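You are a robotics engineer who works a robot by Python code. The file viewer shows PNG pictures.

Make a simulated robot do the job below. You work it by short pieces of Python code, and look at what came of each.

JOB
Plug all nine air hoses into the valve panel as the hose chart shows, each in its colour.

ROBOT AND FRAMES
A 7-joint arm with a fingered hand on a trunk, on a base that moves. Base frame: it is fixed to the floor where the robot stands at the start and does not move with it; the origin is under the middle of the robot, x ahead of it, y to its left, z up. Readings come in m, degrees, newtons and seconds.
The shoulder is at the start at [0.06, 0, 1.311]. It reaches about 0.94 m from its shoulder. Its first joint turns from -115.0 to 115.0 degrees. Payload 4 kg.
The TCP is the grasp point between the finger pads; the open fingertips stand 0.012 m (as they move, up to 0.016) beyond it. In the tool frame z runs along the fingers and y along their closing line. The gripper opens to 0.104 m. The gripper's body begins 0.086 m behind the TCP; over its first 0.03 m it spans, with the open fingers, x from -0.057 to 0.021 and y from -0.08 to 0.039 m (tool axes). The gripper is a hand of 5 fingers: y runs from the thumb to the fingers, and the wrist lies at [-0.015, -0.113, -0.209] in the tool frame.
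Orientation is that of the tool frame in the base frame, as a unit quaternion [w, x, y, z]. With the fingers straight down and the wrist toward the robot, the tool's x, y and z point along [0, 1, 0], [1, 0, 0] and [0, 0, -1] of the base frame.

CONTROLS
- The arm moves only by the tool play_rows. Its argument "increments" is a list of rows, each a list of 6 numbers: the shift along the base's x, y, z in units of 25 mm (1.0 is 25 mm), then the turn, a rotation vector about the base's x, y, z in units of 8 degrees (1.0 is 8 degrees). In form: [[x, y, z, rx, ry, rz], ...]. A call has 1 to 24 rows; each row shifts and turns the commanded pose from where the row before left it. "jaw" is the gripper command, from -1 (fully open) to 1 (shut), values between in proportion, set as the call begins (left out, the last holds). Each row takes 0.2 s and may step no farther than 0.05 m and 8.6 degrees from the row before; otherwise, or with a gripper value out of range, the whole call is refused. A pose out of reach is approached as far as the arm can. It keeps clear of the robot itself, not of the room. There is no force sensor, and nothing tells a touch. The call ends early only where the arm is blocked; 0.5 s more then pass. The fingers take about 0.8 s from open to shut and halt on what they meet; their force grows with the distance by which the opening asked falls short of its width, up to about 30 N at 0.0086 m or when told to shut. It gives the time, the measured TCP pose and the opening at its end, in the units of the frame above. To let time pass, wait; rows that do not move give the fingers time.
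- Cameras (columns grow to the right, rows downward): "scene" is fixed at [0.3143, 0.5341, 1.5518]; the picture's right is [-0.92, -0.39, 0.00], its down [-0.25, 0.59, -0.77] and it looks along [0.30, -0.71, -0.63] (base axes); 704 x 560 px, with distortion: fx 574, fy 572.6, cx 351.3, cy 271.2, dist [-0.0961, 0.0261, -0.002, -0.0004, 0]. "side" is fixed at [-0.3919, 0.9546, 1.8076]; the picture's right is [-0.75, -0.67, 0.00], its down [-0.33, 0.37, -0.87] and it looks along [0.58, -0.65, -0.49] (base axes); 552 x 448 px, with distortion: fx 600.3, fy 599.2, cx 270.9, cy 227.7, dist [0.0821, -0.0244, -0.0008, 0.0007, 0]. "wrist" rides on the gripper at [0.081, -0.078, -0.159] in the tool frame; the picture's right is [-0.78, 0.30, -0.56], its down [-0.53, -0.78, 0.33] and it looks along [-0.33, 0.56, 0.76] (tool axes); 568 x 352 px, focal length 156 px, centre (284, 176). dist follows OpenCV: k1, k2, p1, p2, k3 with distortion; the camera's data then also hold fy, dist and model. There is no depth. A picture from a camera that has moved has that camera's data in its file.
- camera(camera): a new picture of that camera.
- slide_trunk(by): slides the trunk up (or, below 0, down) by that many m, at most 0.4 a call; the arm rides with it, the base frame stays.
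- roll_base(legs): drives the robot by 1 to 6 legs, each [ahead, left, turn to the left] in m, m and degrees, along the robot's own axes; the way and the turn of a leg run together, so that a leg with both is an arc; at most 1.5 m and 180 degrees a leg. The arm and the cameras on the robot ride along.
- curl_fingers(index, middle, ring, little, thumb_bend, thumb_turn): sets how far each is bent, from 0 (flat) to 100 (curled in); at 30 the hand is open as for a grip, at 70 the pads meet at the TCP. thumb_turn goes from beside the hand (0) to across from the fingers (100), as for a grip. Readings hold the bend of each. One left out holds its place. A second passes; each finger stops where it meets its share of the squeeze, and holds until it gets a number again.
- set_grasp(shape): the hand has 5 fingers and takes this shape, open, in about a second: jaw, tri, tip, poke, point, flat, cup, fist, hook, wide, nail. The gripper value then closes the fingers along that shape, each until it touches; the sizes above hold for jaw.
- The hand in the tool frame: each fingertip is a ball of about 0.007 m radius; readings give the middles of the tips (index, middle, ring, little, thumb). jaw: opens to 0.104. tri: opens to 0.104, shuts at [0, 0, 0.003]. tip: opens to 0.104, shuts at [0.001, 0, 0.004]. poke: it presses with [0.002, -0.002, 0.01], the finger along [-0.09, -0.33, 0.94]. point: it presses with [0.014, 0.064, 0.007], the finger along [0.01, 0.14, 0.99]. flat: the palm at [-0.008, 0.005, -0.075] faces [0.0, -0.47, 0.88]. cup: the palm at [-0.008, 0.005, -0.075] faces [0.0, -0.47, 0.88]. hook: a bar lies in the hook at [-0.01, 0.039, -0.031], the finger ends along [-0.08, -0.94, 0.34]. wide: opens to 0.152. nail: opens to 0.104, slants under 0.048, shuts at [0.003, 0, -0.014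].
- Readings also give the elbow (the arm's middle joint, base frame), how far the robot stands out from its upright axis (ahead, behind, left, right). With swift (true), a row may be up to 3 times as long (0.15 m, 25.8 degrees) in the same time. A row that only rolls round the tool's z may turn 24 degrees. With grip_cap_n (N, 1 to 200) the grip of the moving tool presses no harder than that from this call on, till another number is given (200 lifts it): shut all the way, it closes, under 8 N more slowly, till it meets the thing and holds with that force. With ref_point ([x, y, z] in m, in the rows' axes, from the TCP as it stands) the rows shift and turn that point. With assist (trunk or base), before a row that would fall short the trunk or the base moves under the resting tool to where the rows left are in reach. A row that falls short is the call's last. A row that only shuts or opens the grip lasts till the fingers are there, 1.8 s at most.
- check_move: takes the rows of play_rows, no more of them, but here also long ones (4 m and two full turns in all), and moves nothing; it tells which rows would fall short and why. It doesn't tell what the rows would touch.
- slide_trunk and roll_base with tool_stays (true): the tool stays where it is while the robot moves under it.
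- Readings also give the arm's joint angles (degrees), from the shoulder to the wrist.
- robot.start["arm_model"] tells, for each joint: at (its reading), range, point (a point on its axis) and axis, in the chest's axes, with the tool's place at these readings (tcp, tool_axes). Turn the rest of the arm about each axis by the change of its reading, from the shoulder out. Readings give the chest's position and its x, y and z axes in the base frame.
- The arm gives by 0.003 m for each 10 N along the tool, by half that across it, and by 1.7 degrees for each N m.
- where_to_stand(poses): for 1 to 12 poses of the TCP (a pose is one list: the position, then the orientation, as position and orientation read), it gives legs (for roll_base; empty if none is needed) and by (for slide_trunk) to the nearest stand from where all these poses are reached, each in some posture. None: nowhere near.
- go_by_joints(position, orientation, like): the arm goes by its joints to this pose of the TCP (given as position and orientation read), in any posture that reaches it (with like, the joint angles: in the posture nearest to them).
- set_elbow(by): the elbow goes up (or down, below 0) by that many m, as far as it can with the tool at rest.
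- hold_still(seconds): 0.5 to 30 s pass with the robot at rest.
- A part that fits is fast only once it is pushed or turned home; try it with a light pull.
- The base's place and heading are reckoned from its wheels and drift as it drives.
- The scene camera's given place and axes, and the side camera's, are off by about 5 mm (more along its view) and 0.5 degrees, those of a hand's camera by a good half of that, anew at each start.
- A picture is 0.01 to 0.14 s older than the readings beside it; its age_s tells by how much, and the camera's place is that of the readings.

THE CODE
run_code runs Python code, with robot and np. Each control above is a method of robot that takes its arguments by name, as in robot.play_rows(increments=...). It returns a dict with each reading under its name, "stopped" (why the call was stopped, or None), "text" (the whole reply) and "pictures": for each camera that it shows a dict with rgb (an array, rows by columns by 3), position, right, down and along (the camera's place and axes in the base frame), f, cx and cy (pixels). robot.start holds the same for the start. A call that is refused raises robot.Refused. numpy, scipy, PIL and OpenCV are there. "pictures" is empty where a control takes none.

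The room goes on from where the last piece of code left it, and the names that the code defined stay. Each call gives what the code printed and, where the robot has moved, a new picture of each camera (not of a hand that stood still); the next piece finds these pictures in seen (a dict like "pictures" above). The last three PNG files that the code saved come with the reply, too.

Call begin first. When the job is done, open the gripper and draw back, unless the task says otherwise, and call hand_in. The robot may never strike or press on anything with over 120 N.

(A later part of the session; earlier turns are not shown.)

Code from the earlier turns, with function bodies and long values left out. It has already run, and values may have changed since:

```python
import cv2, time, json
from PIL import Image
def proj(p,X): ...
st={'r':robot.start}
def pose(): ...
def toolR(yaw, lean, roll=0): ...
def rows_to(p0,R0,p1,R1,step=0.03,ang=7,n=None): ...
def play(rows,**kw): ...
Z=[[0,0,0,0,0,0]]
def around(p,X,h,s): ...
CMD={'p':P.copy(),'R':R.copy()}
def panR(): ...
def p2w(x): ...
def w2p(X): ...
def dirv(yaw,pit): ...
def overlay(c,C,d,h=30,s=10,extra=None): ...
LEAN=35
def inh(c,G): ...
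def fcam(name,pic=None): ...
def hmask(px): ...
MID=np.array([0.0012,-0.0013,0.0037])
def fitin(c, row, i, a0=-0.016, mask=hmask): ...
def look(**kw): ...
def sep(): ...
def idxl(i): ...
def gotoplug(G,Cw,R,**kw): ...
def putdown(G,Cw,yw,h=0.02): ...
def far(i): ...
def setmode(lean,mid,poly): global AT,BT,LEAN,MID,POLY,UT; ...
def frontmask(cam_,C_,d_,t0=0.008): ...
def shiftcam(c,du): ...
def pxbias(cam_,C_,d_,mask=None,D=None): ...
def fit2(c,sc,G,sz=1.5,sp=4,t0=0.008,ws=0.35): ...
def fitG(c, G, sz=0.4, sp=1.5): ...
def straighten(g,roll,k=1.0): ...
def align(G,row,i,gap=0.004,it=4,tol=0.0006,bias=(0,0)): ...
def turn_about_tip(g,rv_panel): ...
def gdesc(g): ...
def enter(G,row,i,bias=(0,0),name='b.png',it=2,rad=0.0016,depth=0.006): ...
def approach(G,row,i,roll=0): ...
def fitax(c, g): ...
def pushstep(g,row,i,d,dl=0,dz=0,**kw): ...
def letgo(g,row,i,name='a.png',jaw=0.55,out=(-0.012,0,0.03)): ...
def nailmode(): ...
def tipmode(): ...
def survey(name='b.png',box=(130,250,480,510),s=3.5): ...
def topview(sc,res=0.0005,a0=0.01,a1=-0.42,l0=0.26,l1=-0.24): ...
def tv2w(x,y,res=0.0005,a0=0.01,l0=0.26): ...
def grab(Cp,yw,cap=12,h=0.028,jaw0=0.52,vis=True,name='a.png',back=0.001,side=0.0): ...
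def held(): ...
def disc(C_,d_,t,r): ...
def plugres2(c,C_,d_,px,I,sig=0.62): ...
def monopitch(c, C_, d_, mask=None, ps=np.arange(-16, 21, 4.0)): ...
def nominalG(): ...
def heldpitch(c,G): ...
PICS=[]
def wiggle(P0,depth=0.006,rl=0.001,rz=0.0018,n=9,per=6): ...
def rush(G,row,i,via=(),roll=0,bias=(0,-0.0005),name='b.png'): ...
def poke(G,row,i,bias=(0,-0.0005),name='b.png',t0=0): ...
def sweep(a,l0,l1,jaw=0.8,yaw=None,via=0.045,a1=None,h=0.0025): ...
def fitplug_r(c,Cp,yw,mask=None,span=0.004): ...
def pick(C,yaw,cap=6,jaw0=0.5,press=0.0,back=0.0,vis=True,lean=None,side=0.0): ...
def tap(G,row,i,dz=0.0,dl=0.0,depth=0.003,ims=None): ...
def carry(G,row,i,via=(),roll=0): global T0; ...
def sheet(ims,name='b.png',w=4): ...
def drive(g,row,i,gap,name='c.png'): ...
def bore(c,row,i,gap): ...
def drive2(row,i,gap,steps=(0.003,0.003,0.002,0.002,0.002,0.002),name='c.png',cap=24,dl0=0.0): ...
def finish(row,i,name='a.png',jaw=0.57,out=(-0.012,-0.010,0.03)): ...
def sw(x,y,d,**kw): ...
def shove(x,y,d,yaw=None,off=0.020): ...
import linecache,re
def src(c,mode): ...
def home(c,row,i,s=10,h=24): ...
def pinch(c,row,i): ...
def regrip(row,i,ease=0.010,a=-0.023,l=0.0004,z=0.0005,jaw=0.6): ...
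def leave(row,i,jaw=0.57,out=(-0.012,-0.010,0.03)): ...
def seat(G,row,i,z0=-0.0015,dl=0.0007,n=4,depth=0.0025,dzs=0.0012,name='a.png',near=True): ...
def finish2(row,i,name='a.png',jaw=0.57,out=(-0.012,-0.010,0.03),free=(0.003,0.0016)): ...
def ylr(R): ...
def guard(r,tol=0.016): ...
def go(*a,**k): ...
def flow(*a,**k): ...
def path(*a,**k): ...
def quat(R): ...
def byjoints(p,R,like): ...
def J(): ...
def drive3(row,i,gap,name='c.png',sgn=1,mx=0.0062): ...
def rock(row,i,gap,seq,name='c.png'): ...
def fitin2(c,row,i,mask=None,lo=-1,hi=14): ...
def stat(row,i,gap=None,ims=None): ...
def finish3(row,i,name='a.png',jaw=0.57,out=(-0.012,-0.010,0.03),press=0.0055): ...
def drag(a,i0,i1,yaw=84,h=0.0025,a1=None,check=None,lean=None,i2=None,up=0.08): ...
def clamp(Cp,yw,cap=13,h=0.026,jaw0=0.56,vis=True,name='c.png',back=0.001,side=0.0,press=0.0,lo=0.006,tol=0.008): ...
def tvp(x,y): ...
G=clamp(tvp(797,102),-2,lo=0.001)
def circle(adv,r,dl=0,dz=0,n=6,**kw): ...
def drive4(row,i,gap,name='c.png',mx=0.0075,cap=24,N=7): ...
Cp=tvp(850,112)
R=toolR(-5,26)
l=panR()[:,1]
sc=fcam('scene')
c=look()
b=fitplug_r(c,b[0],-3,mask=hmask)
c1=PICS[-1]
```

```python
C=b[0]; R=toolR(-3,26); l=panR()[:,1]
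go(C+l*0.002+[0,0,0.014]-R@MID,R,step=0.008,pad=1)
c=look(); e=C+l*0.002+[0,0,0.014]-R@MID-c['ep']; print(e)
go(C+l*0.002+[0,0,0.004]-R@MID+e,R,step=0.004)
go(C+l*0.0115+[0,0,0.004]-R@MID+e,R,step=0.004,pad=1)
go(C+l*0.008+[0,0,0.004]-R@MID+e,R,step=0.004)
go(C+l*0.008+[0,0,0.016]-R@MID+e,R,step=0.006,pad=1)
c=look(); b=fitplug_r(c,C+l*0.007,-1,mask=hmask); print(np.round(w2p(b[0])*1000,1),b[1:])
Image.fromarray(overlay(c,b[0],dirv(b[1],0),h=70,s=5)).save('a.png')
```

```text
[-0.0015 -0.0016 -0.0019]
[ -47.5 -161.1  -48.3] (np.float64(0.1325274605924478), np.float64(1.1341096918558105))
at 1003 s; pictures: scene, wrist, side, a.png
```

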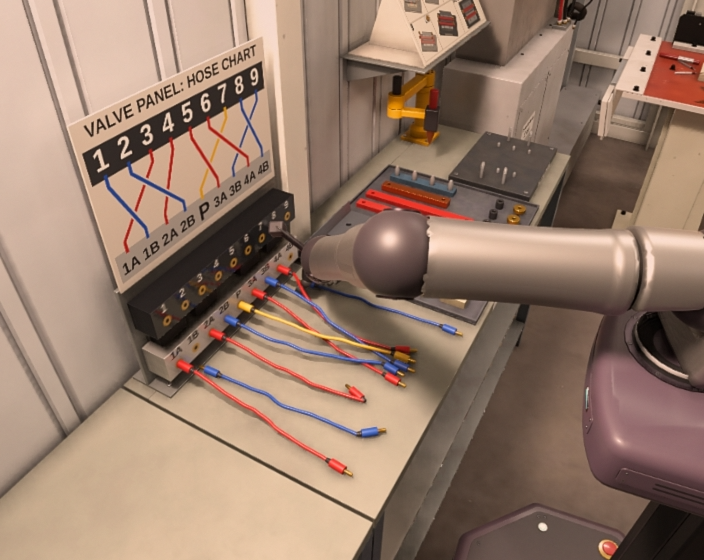

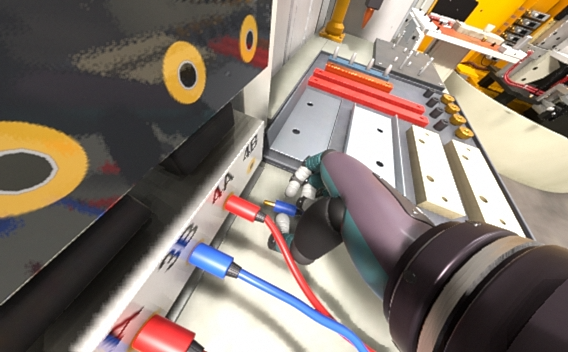

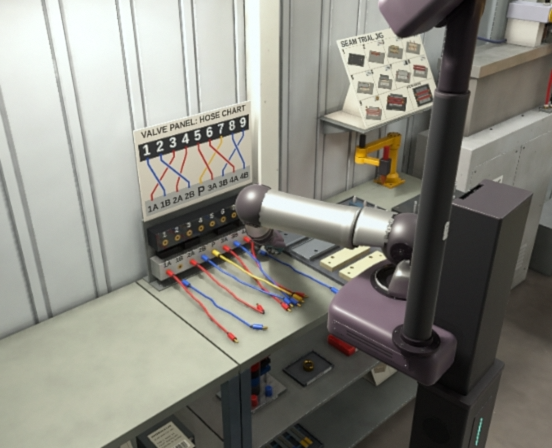

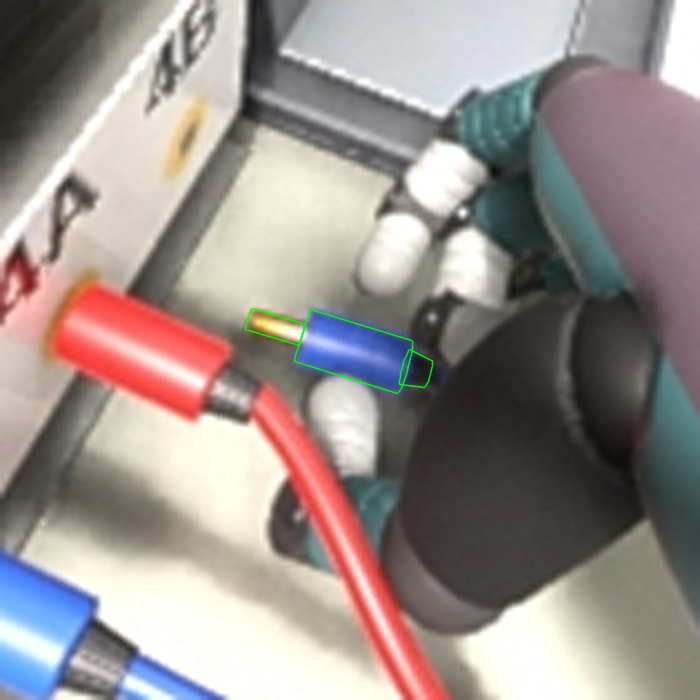

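```python
G=clamp(b[0],0,lo=0.0,h=0.018,jaw0=0.58,back=0.002)
carry(G,0,8,via=[(-0.052,idxl(8.3),-0.012),(-0.048,idxl(8.3),0.004)],roll=24); print(J())
g,gap=seat(G,0,8)
```

```text
refit [-0.   0.1  0. ] 0.1 1.17
 low refit [-0.  -0.2  0. ] -0.7 1.23
 pick err [-1.4 -0.  -0. ]
 at bench: mid-plug mm [-2.6 -0.4 -0.2] cmd-est [-0.2 -1.5 -0.3]
 closed [ 0.004   0.0107 -0.014 ] [ 0.0031 -0.0135 -0.0158] plug-MID (f,l,u) [2.9 0.6 0.6]
 gripped sep 0.0242 fit [0.5 0.  0.  0.6 0. ]
[  6.  72. -23.  68.  23.  21.  81.]
before tip(a,l,z)mm [-6.1  5.3  0.5] yaw,pitch [2.4 0.9] cmd-est [ 0.6 -2.1 -1.1] gw 0.0064 n 1
   in-hand [0.2 1.2 0.  2.7 0. ]
near   tip(a,l,z)mm [-2.3  0.7 -1.4] yaw,pitch [1.9 0.8] cmd-est [-0.5 -1.8 -1. ] gw 0.0064 n 0
   gap 13.4 tip [ 0.  2. -2.] slip [-0.7 -0.2  2.9] lead [ 1.1 -2.2 -0. ] sep 0.0214 t 7.1
   gap 14.0 tip [-0.5  1.7 -0.7] slip [-0.9 -0.   2.4] lead [ 1.8 -2.8 -0.1] sep 0.0212 t 7.9
   gap 13.3 tip [0.1 0.9 1.8] slip [-0.6  0.1  4.3] lead [ 1.5 -2.1 -1.1] sep 0.0212 t 9.1
   gap 12.6 tip [0.9 0.5 2.9] slip [-0.3  0.5  2.8] lead [ 1.3 -2.5 -1.1] sep 0.0224 t 10.4
   gap 11.7 tip [1.8 0.5 4.2] slip [-0.1  0.7  2.3] lead [ 0.9 -2.8 -1.2] sep 0.0224 t 10.9
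at 1018 s; pictures: scene, wrist, side, c.png, a.png
```

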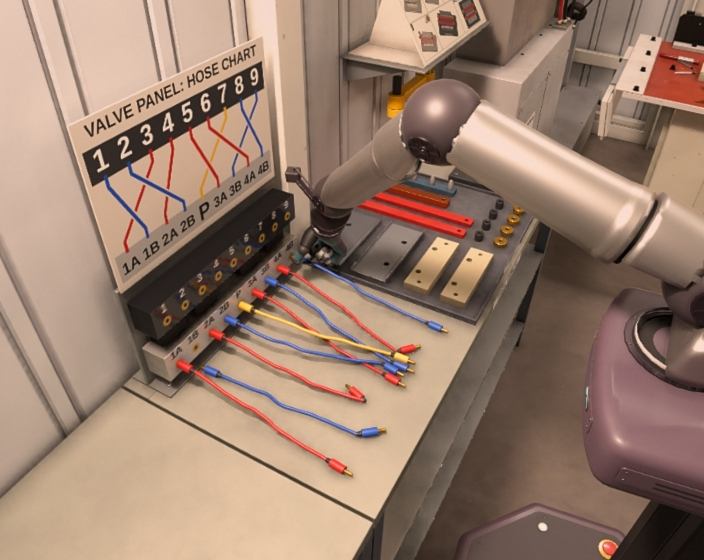

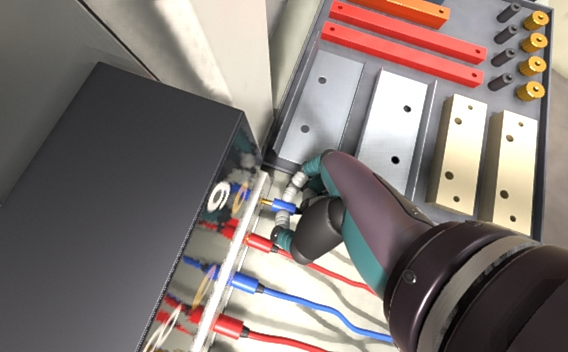

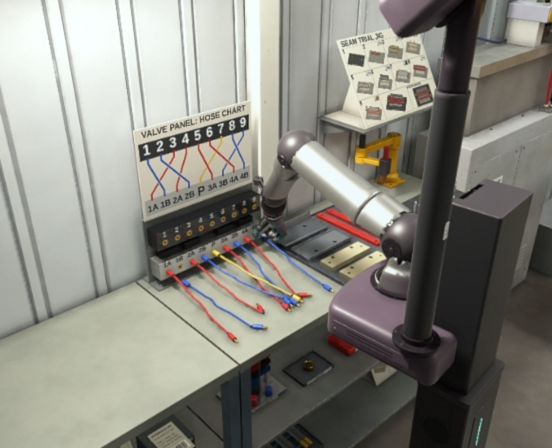

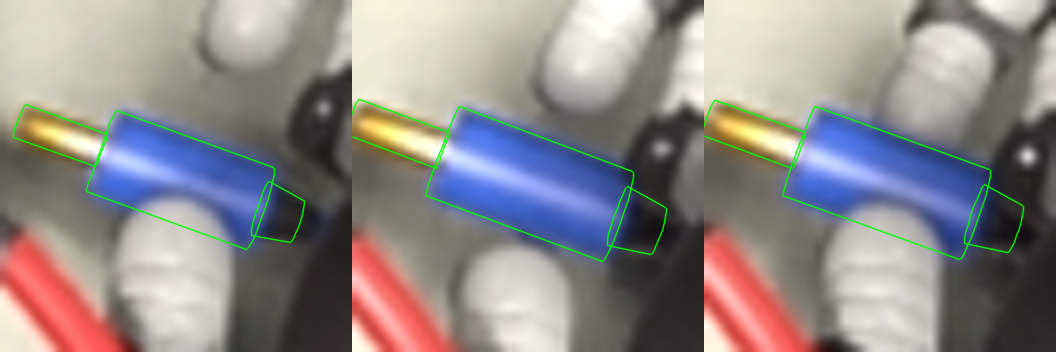

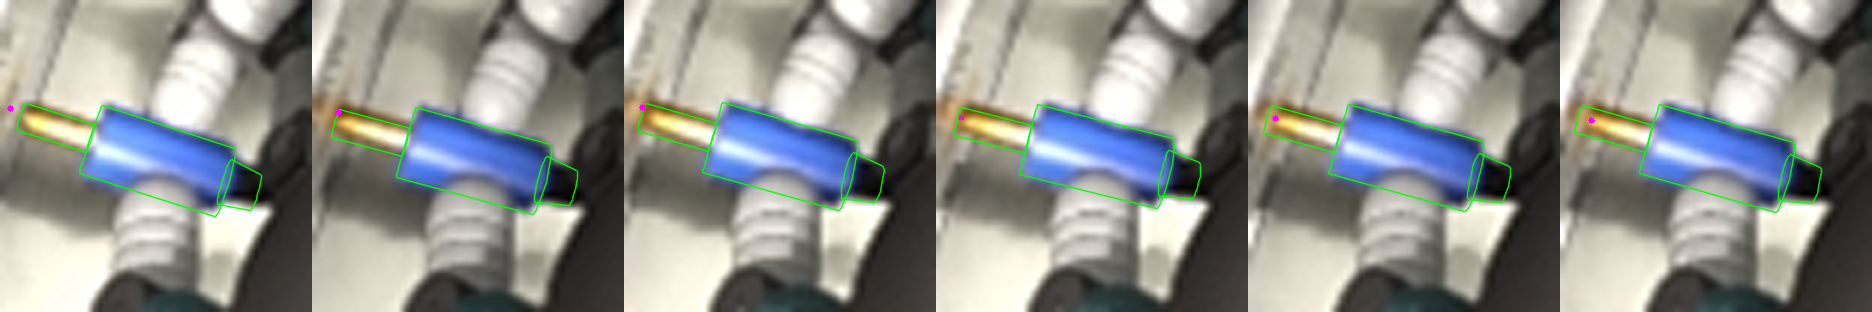

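```python
FREE=np.array([0.0,-0.002,-0.001])
gap=rock(0,8,gap,[(1.5,-0.3,-1.5),(1.5,0,-1.5),(1.5,0,-1.0)])
```

```text
gap,lat,yaw [10.4 -1.1 -0.3] mid lat -1.0 pinch [-26.4  -4.2   1.1] lead [ 0.7 -2.4 -1.9] sep 0.0224
  gap,lat,yaw [10.1 -3.3 -1.2] mid lat -2.8 pinch [-25.7  -6.4  -0.9] lead [ 1.5 -0.2 -1.5] sep 0.0238
  gap,lat,yaw [ 9.5 -0.7 -1.5] mid lat -0.1 pinch [-22.8  -3.2   0.4] lead [ 0.1 -3.5 -3.8] sep 0.0231
at 1022 s; pictures: scene, wrist, side, c.png
```

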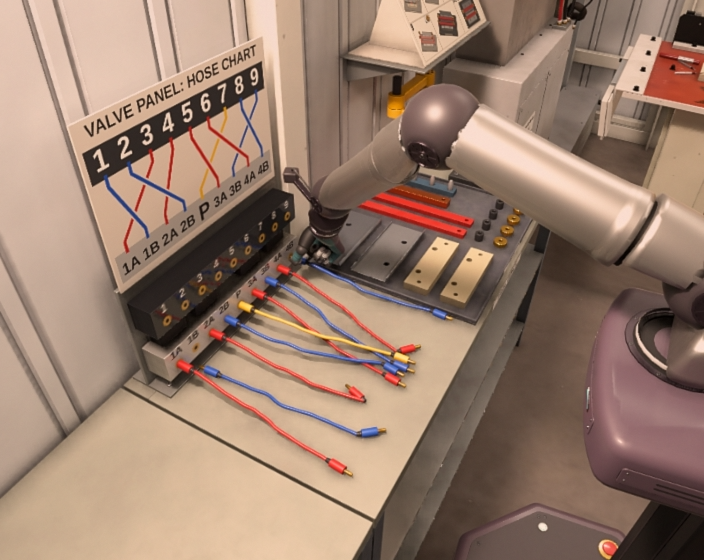

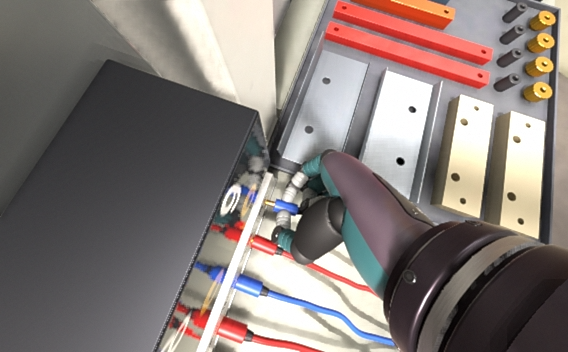

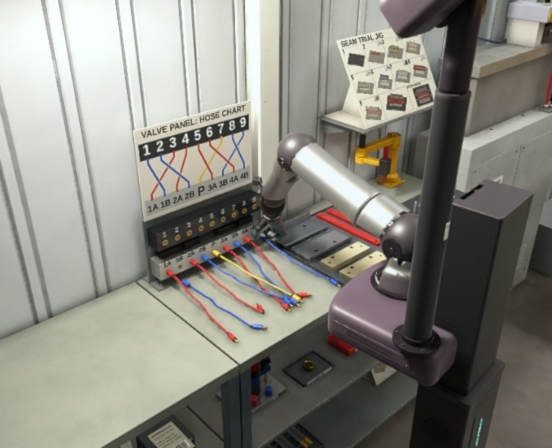

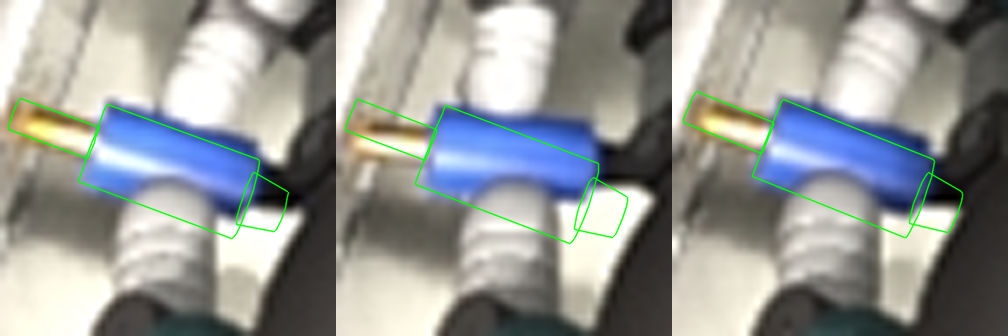

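```python
gap=rock(0,8,gap,[(0,1.5,0.5),(0.5,1.5,0.5)])
c=PICS[-1]; print(c['n'],c['tips'][[0,4]]); Image.fromarray(home(c,0,8,s=10,h=34)).save('a.png')
```

```text
gap,lat,yaw [ 9.2 -0.6 -1.3] mid lat -0.1 pinch [-22.5  -3.    0.3] lead [-0.3 -2.1 -3.2] sep 0.0231
  gap,lat,yaw [ 8.7  0.1 -1.9] mid lat 0.8 pinch [-22.3  -1.7  -1.2] lead [ 0.  -2.  -1.2] sep 0.0231
0 [[ 0.0026  0.0091 -0.0123]
 [ 0.0016 -0.014  -0.0151]]
at 1024 s; pictures: scene, wrist, side, c.png, a.png
```

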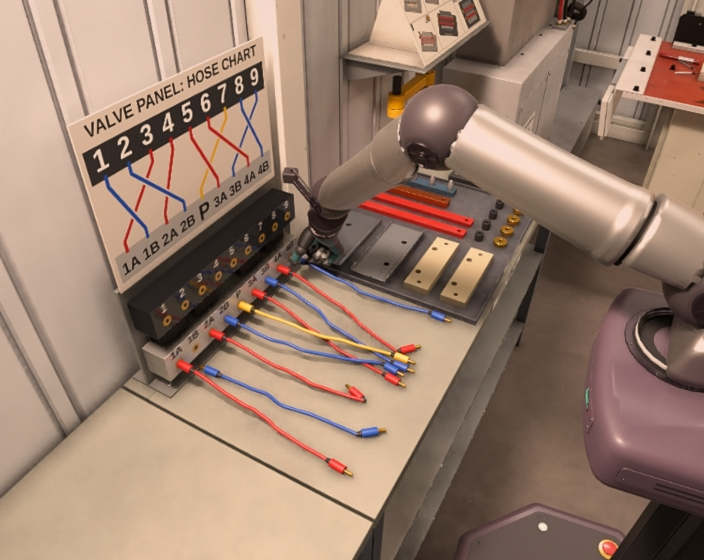

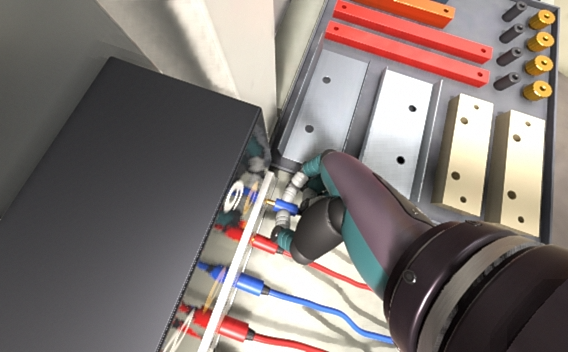

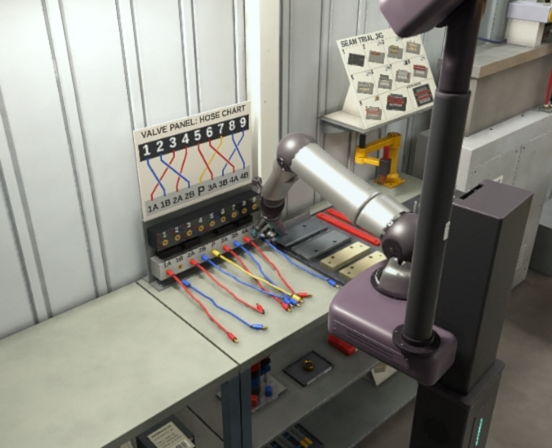

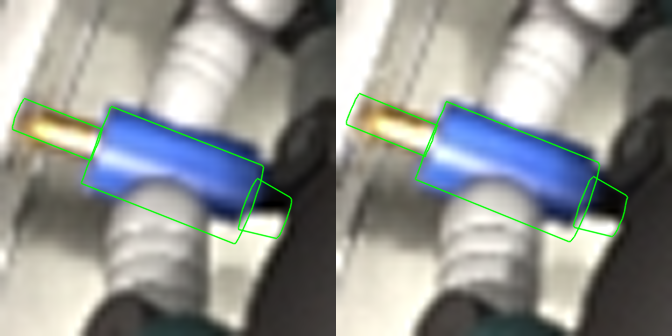

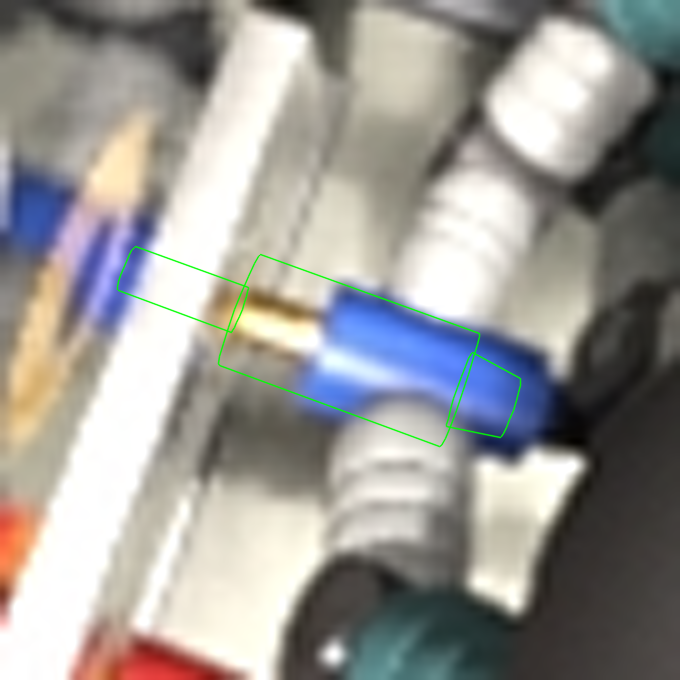

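```python
go(CMD['p']+panR()@[0.001,0.0012,0.0003],pad=1); gap=stat(0,8)
gap=drive4(0,8,min(gap,8.4))
```

```text
gap,lat,yaw [ 6.2  0.9 -3.5] mid lat 2.0 pinch [-20.8   0.1  -0.1] lead [-0.5 -2.5 -2. ] sep 0.0226
  gap,lat,yaw [ 4.8  0.3 -1.7] mid lat 0.8 pinch [-19.3  -0.6   0.5] lead [ 1.4 -1.3 -2.6] sep 0.0225
  gap,lat,yaw [ 4.9  0.7 -0.6] mid lat 0.8 pinch [-18.4  -0.2   0.5] lead [ 4.2 -1.1 -2.6] sep 0.0225
  gap,lat,yaw [ 4.5 -0.   0.9] mid lat -0.3 pinch [-16.8  -1.    0.2] lead [ 5.9  0.2 -2.2] sep 0.0221
  gap,lat,yaw [ 3.5 -0.5  2. ] mid lat -1.1 pinch [-15.6  -1.8  -0.3] lead [ 6.2  1.2 -1.8] sep 0.0227
  gap,lat,yaw [-0.9  0.1  1.8] mid lat -0.2 pinch [-12.3  -1.2  -0.3] lead [ 4.3  0.8 -1.8] sep 0.0216
at 1033 s; pictures: scene, wrist, side, c.png
```

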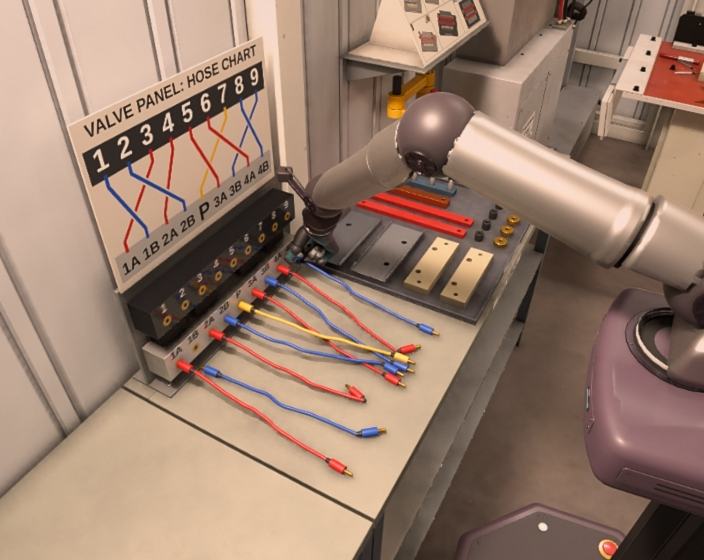

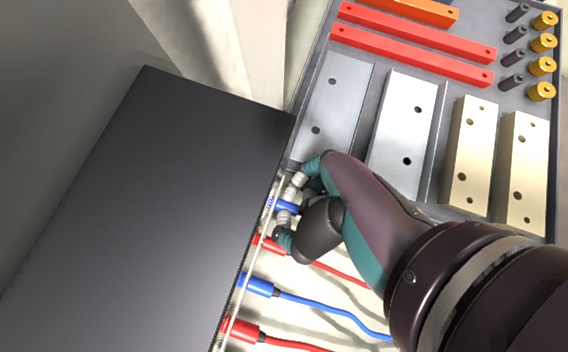

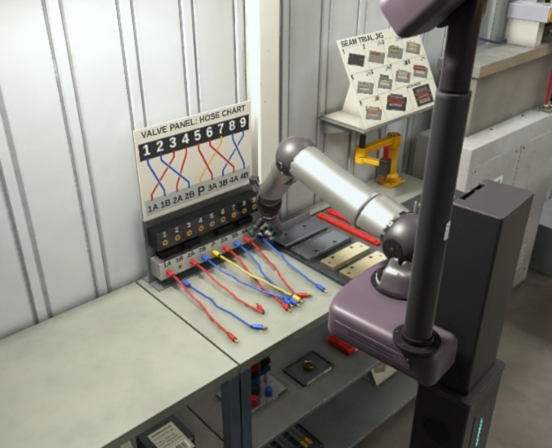

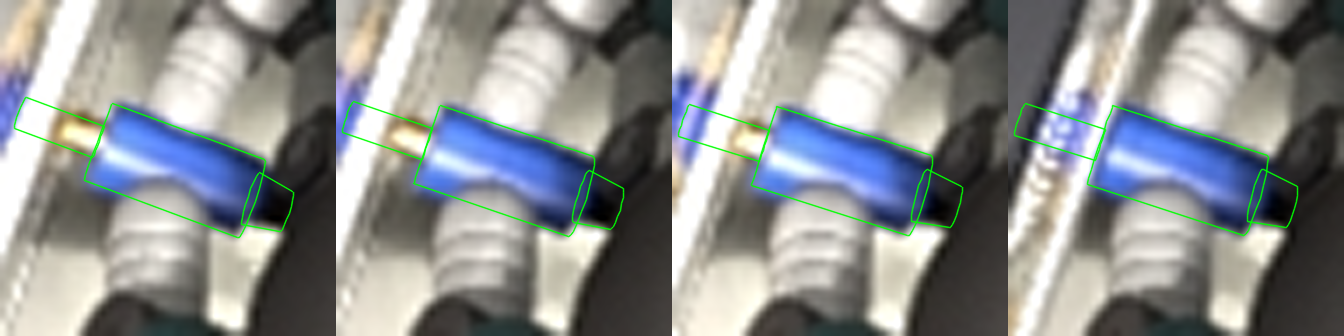

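```python
finish3(0,8)
sc=survey(); print(J())
```

```text
press  gap,lat,yaw [-0.8  0.7  1.4] mid lat 0.4 pinch [-12.4  -0.6   1.1] lead [ 5.6  0.2 -3.1] sep 0.0216
 pull   gap,lat,yaw [-0.3  0.4 -1.8] mid lat 0.8 pinch [-15.9  -0.9   1. ] lead [-3.6 -1.1 -3.1] sep 0.0225
   free: gap [ 0.1  0.9 -1.3] 0
[ 12.  44. -19.  96.  23.  16.  69.]
at 1042 s; pictures: scene, wrist, side, a.png, b.png
```

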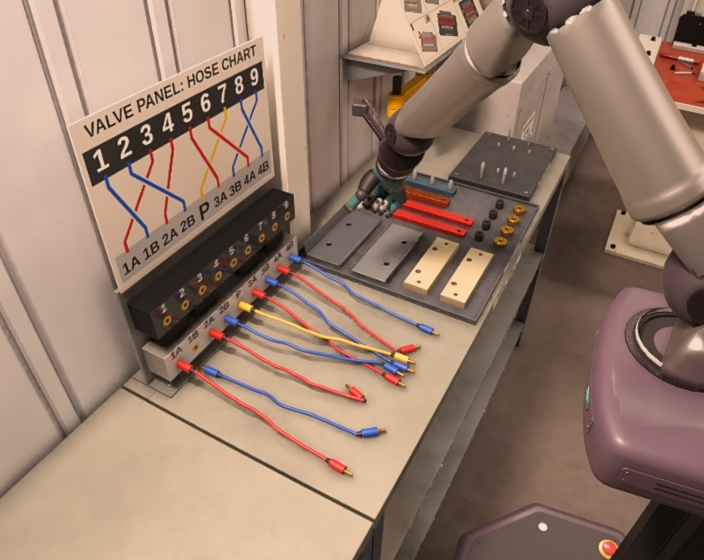

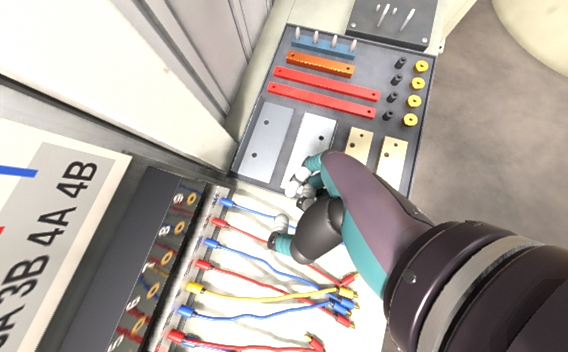

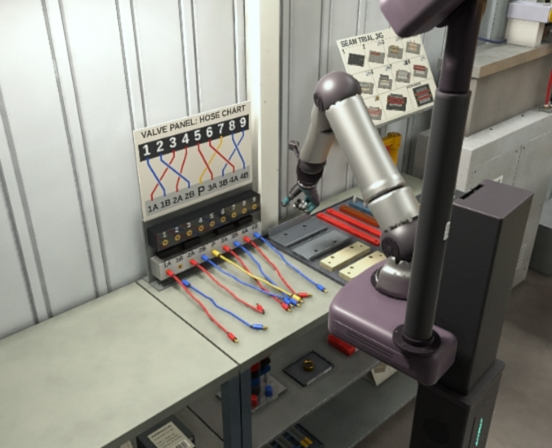

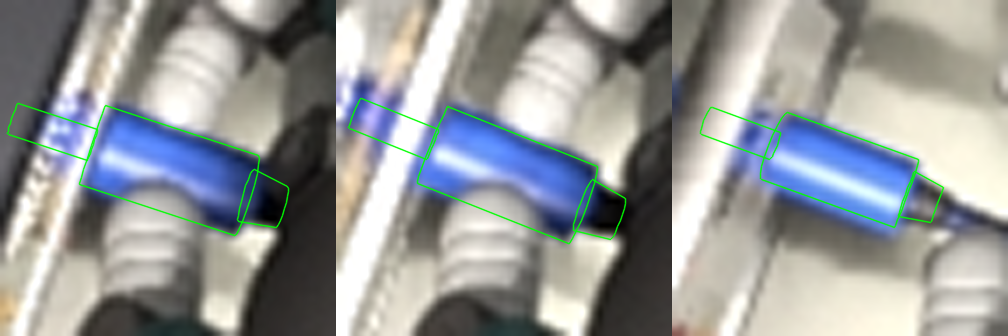

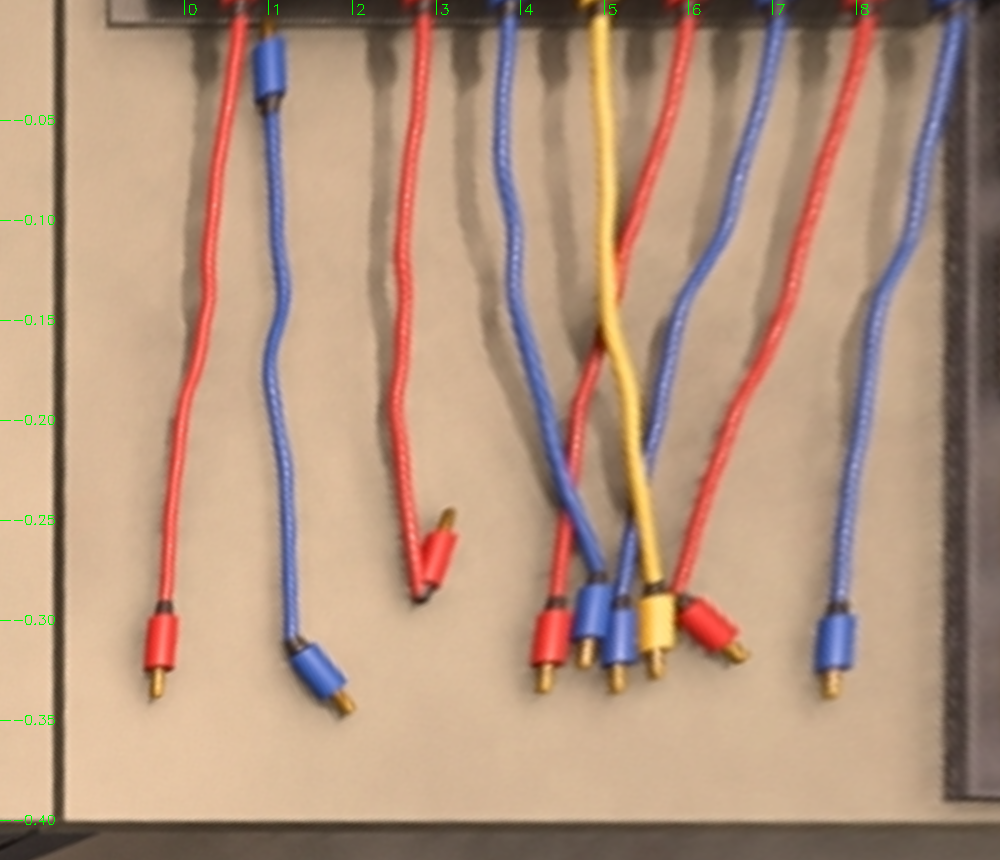

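```python
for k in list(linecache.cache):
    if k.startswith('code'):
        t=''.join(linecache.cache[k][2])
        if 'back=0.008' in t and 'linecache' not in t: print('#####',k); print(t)
for jw in (0.57,0.3,0.1,0.0): print(jw,(1-jw)/2*0.104)
print(st['r']['text'])
```

```text
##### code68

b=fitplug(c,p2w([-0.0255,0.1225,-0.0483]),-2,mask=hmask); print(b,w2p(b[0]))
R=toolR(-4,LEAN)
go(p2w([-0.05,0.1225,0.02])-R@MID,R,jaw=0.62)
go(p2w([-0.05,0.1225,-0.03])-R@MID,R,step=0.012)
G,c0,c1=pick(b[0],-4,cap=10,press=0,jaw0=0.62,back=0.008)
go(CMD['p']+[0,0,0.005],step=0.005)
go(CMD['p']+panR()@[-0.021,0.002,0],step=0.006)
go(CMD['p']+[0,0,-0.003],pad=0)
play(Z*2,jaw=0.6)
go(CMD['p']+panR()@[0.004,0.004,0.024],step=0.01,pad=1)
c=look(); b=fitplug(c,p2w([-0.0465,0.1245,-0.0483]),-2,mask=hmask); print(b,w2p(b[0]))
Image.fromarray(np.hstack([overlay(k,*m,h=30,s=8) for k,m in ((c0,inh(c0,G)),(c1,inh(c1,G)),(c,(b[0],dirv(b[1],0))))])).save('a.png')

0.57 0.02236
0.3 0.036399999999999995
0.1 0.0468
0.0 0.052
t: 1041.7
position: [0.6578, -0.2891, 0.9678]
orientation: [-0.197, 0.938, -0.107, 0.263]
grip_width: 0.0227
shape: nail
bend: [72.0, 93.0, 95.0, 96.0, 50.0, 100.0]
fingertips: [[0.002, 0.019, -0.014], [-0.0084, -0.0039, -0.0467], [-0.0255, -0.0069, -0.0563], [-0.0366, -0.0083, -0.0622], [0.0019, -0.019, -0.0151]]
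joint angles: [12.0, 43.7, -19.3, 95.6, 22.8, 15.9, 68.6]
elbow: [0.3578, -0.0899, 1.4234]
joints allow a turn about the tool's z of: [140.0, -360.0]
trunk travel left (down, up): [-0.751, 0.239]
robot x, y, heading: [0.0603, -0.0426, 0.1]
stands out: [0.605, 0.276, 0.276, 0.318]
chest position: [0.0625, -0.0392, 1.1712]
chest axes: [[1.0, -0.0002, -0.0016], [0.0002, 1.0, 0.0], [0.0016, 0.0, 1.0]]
at 1042 s; pictures: none, as the robot has not moved
```

```python
sc=fcam('scene'); pw=p2w([-0.2,0.12,0.24]); v=sc['position']-pw; v/=np.linalg.norm(v)
yw=np.degrees(np.arctan2(v[1],v[0])); el=np.degrees(np.arcsin(v[2])); print(yw,el)
R=toolR(yw,el); print(robot.check_move(increments=rows_to(CMD['p'],CMD['R'],pw,R,0.05,8))['text'][:200])
go(p2w([-0.2,-0.05,0.2]),toolR(70,30,10)); print(J())
go(pw,R,pad=1); print(J())
def sect(cm,ep,eR,y0=-0.085,y1=0.085,z0=-0.11,z1=0.02,res=0.00035,x=0.002):
    ys=np.arange(y0,y1,res); zs=np.arange(z0,z1,res); Y,Z_=np.meshgrid(ys,zs)
    P=np.stack([np.full(Y.size,x),Y.ravel(),Z_.ravel()],1)@eR.T+ep; U=proj(cm,P).astype(np.float32)
    im=cv2.remap(np.asarray(cm['rgb']),U[:,0].reshape(Y.shape),U[:,1].reshape(Y.shape),cv2.INTER_CUBIC).copy()
    for y in np.arange(-0.08,0.081,0.02): X=int((y-y0)/res); cv2.line(im,(X,0),(X,im.shape[0]),(0,255,0) if abs(y)>1e-6 else (255,255,0),1)
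    for z in np.arange(-0.1,0.02,0.02): X=int((z-z0)/res); cv2.line(im,(0,X),(im.shape[1],X),(0,255,0) if abs(z)>1e-6 else (255,255,0),1)
    return im
ims=[]
for jw in (0.05,0.3,0.57,0.75):
    play(Z*3,jaw=jw); sc=fcam('scene'); ims.append(sect(sc,*pose())); print(jw,st['r']['fingertips'][0],st['r']['fingertips'][4],st['r']['bend'])
Image.fromarray(np.vstack([np.hstack(ims[:2]),np.hstack(ims[2:])])).save('a.png')
```

```text
121.04896926187585 39.23975223030049
every row is in reach
fingertips at the last pose, as now bent (base frame): [[0.642, 0.041, 1.09], [0.638, 0.004, 1.109], [0.644, -0.013, 1.105], [0.65, -0.024, 1.103], [0.61, 0.021, 1.091]]
[ 64.  38.  50. 109.  -2.  17.   6.]
[ 55.  61.  70.  92.  -7.  43. -22.]
0.05 [0.0011, 0.0317, -0.0131] [0.0015, -0.0326, -0.013] [59.0, 93.0, 95.0, 96.0, 38.0, 100.0]
0.3 [0.0021, 0.0252, -0.0142] [0.0004, -0.0271, -0.0145] [67.0, 93.0, 95.0, 96.0, 45.0, 100.0]
0.57 [0.0022, 0.0168, -0.0136] [0.0022, -0.0171, -0.0156] [72.0, 93.0, 95.0, 96.0, 50.0, 100.0]
0.75 [0.003, 0.014, -0.0139] [0.0031, -0.0145, -0.0147] [73.0, 93.0, 95.0, 96.0, 50.0, 100.0]
at 1052 s; pictures: scene, wrist, side, a.png
```

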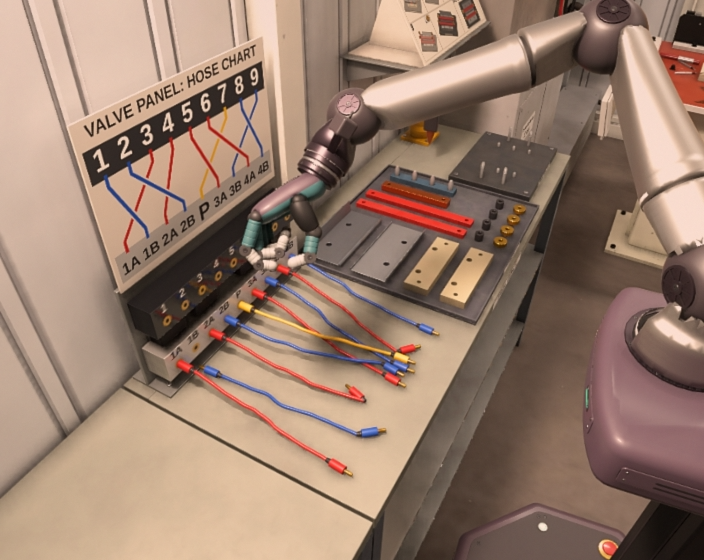

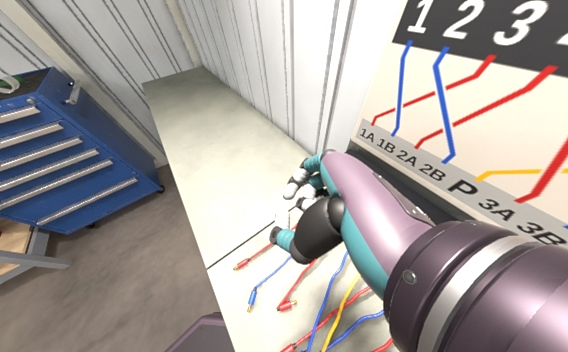

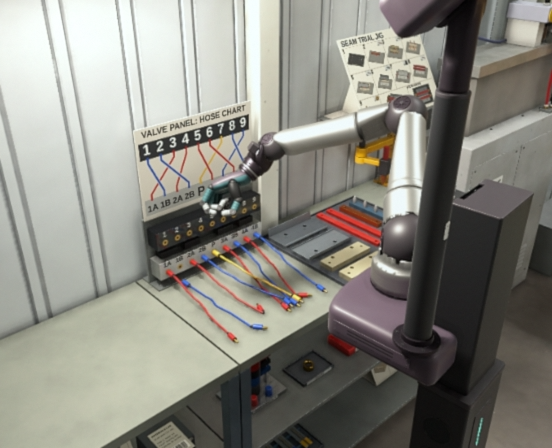

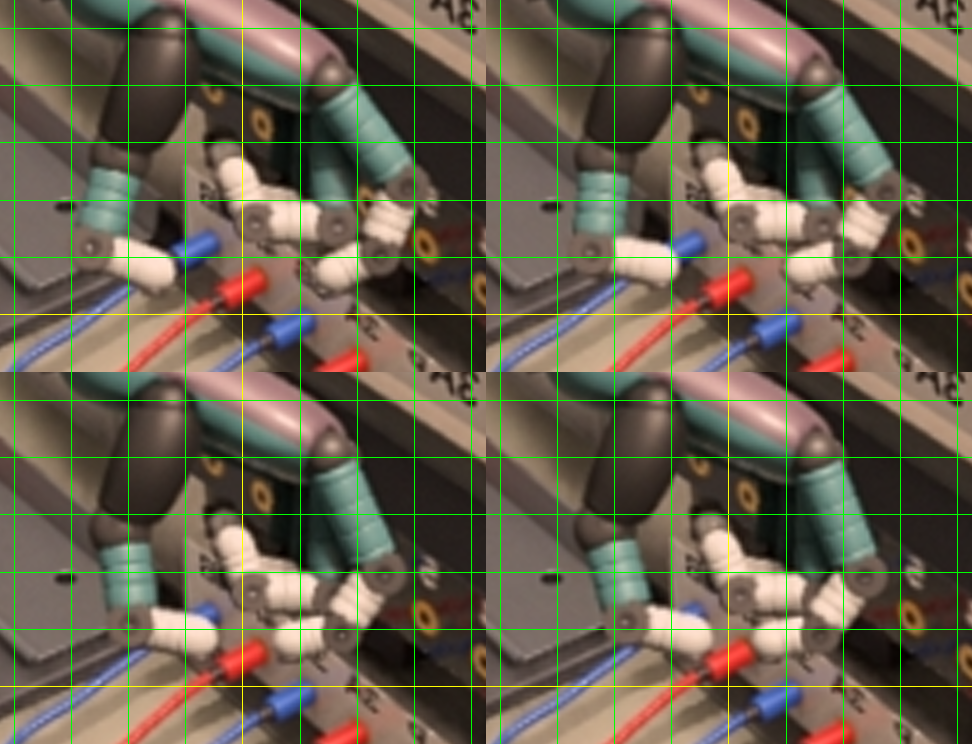

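```python
go(p2w([-0.2,0.0,0.2]),toolR(70,30,10)); print(J())
go(p2w([-0.13,-0.05,0.15]),toolR(-6,30,25)); print(J())
tipmode()
R=toolR(-5,LEAN)
go(p2w([-0.06,0.125,0.05])-R@MID,R,jaw=0.62); print(J())
go(p2w([-0.05,0.125,0.0])-R@MID,R,step=0.015,pad=1)
c=look(); b=fitplug_r(c,tvp(270,66),-5,mask=hmask); print(np.round(w2p(b[0])*1000,1),b[1:],np.round(w2p(c['position'])*1000))
Image.fromarray(overlay(c,b[0],dirv(b[1],0),h=40,s=7)).save('a.png')
```

```text
[ 56.  34.  46. 112.   1.  13.  10.]
[-21.  43. -38. 102.  28.  20.  84.]
[-54.  86. -64.  74.  25.  38. 126.]
[-26.  126.1 -48.3] (np.float64(-3.271340810543789), np.float64(1.1746913869680173)) [-78. 199. 179.]
at 1065 s; pictures: scene, wrist, side, a.png
```

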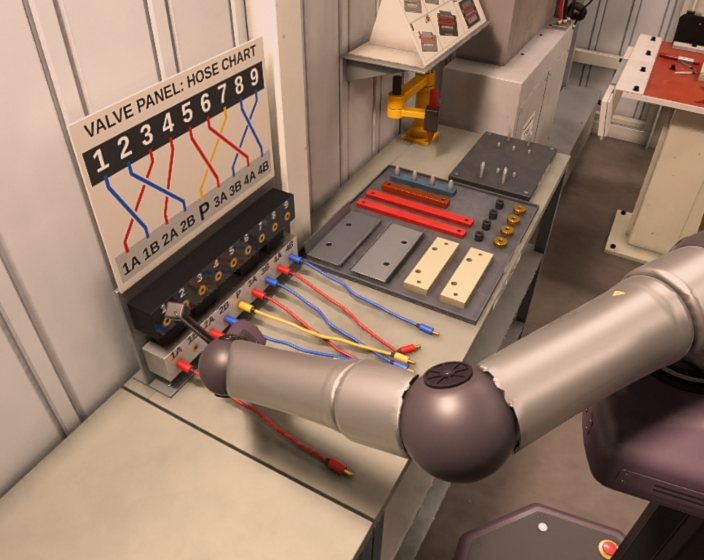

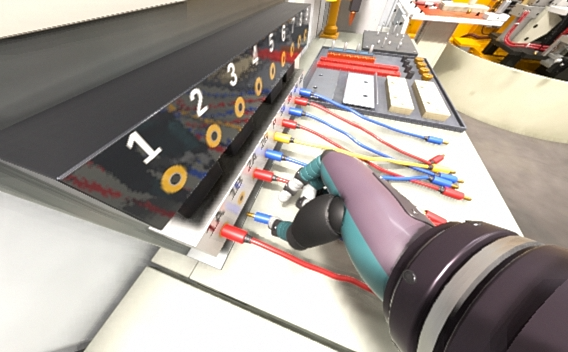

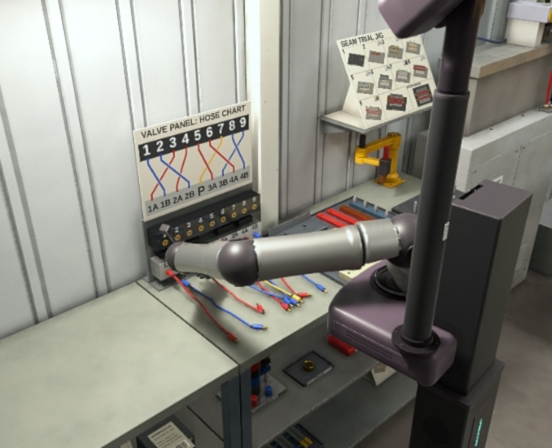

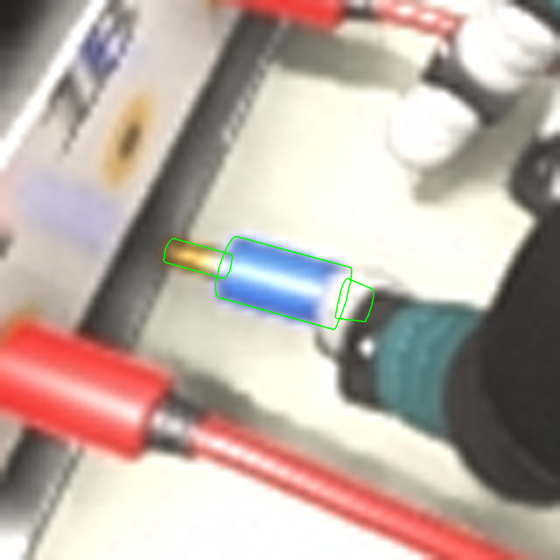

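```python
R=toolR(-4,LEAN)
go(p2w([-0.05,0.126,-0.03])-R@MID,R,step=0.012)
G,c0,c1=pick(b[0],-4,cap=10,press=0,jaw0=0.62,back=0.008)
go(CMD['p']+[0,0,0.004],step=0.005)
go(CMD['p']+panR()@[-0.040,0.001,0],step=0.007)
go(CMD['p']+[0,0,-0.003],pad=0)
play(Z*2,jaw=0.6)
go(CMD['p']+panR()@[0.004,0.003,0.024],step=0.01,pad=1)
c=look(); b=fitplug_r(c,p2w([-0.066,0.127,-0.0483]),-4,mask=hmask); print(np.round(w2p(b[0])*1000,1),b[1:])
Image.fromarray(np.hstack([overlay(k,*m,h=30,s=7) for k,m in ((c0,inh(c0,G)),(c1,inh(c1,G)),(c,(b[0],dirv(b[1],0))))])).save('a.png')
go(CMD['p']+[0,0,0.085],step=0.015)
sc=survey()
```

```text
low refit [-0.2 -0.4  0. ] 0.9 1.29
 pick err [-2.4 -0.7 -0.5]
 at bench: mid-plug mm [-7.8  1.1  2.5] cmd-est [-0.8 -2.6 -2.9]
 closed [0.0016 0.0091 0.0033] [ 0.0004 -0.0143  0.0035] plug-MID (f,l,u) [ 8.2 -0.4 -2.4]
[-66.8 121.6 -48.3] (np.float64(-11.56584560699341), np.float64(1.0757431254506629))
at 1082 s; pictures: scene, wrist, side, a.png, b.png
```

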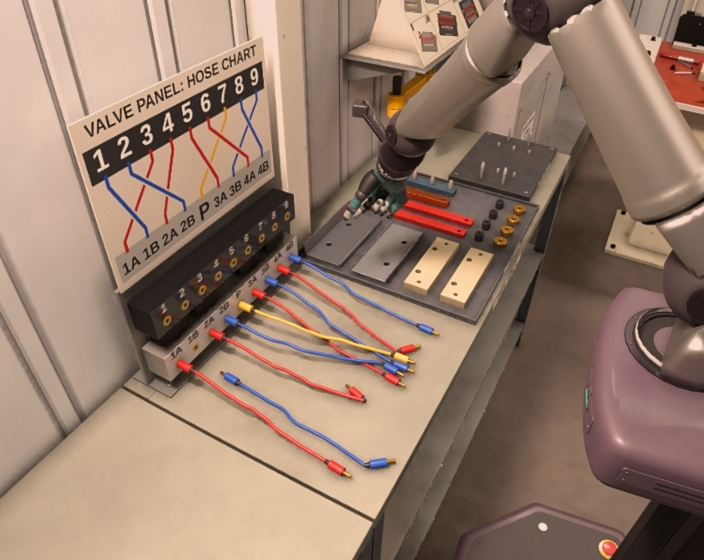

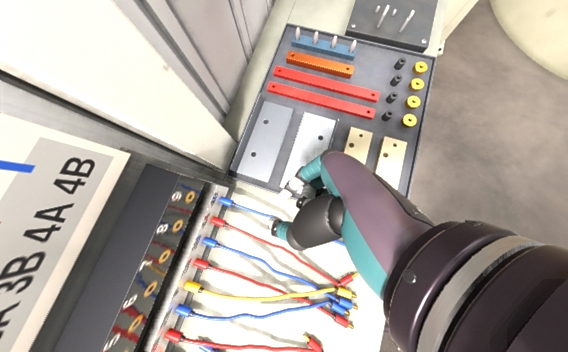

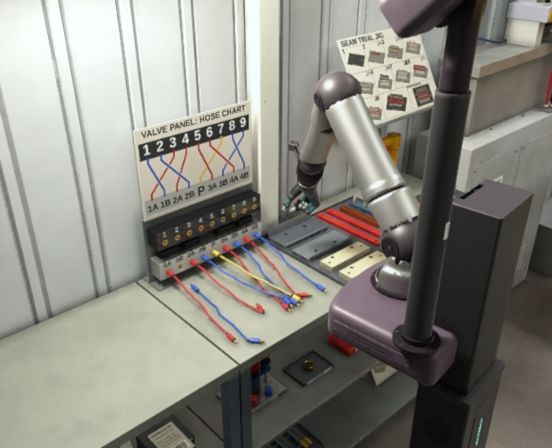

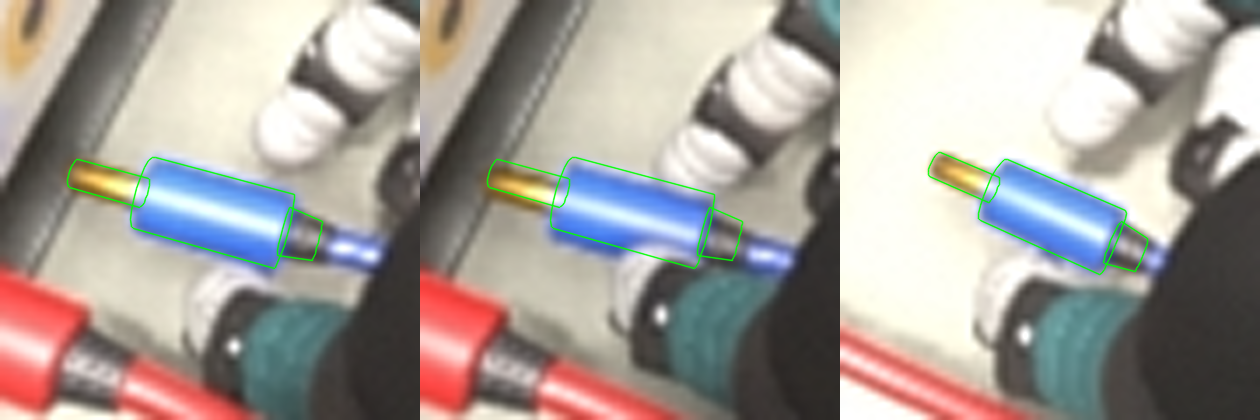

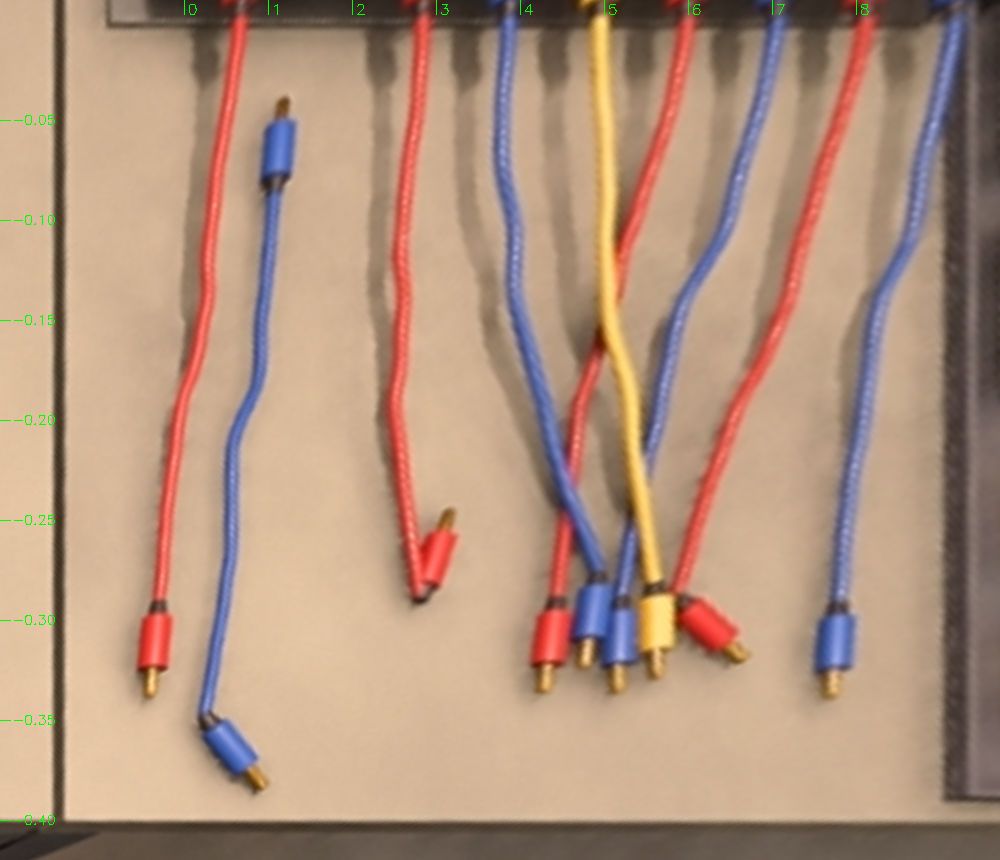

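```python
nailmode(); play(Z*2,jaw=0.98,grip_cap_n=5)
R=toolR(-11,26); T=lambda a,l,z:p2w([a,l,z])-R@MID
go(T(-0.076,0.130,0.05),R); print(J())
go(T(-0.076,0.131,0.015),R,step=0.012,pad=1)
c=look(); e=T(-0.076,0.131,0.015)-c['ep']; print(e); ims=[around(c,c['ep']+R@MID,70,4)]
flow([(T(-0.076,0.131,-0.016)+e,R,0.008),(T(-0.076,0.139,-0.017)+e,R,0.005),(T(-0.076,0.139,-0.031)+e,R,0.006)])
c=look(); ims.append(around(c,c['ep']+R@MID,70,4))
go(T(-0.076,0.124,-0.030)+e,R,step=0.006,pad=1,jaw=0.58)
c=look(); ims.append(around(c,c['ep']+R@MID,70,4))
Image.fromarray(np.hstack(ims)).save('a.png')
```

```text
[-48.  84. -57.  64.  18.  52. 129.]
[ 0.0007 -0.0022 -0.0002]
at 1096 s; pictures: scene, wrist, side, a.png
```

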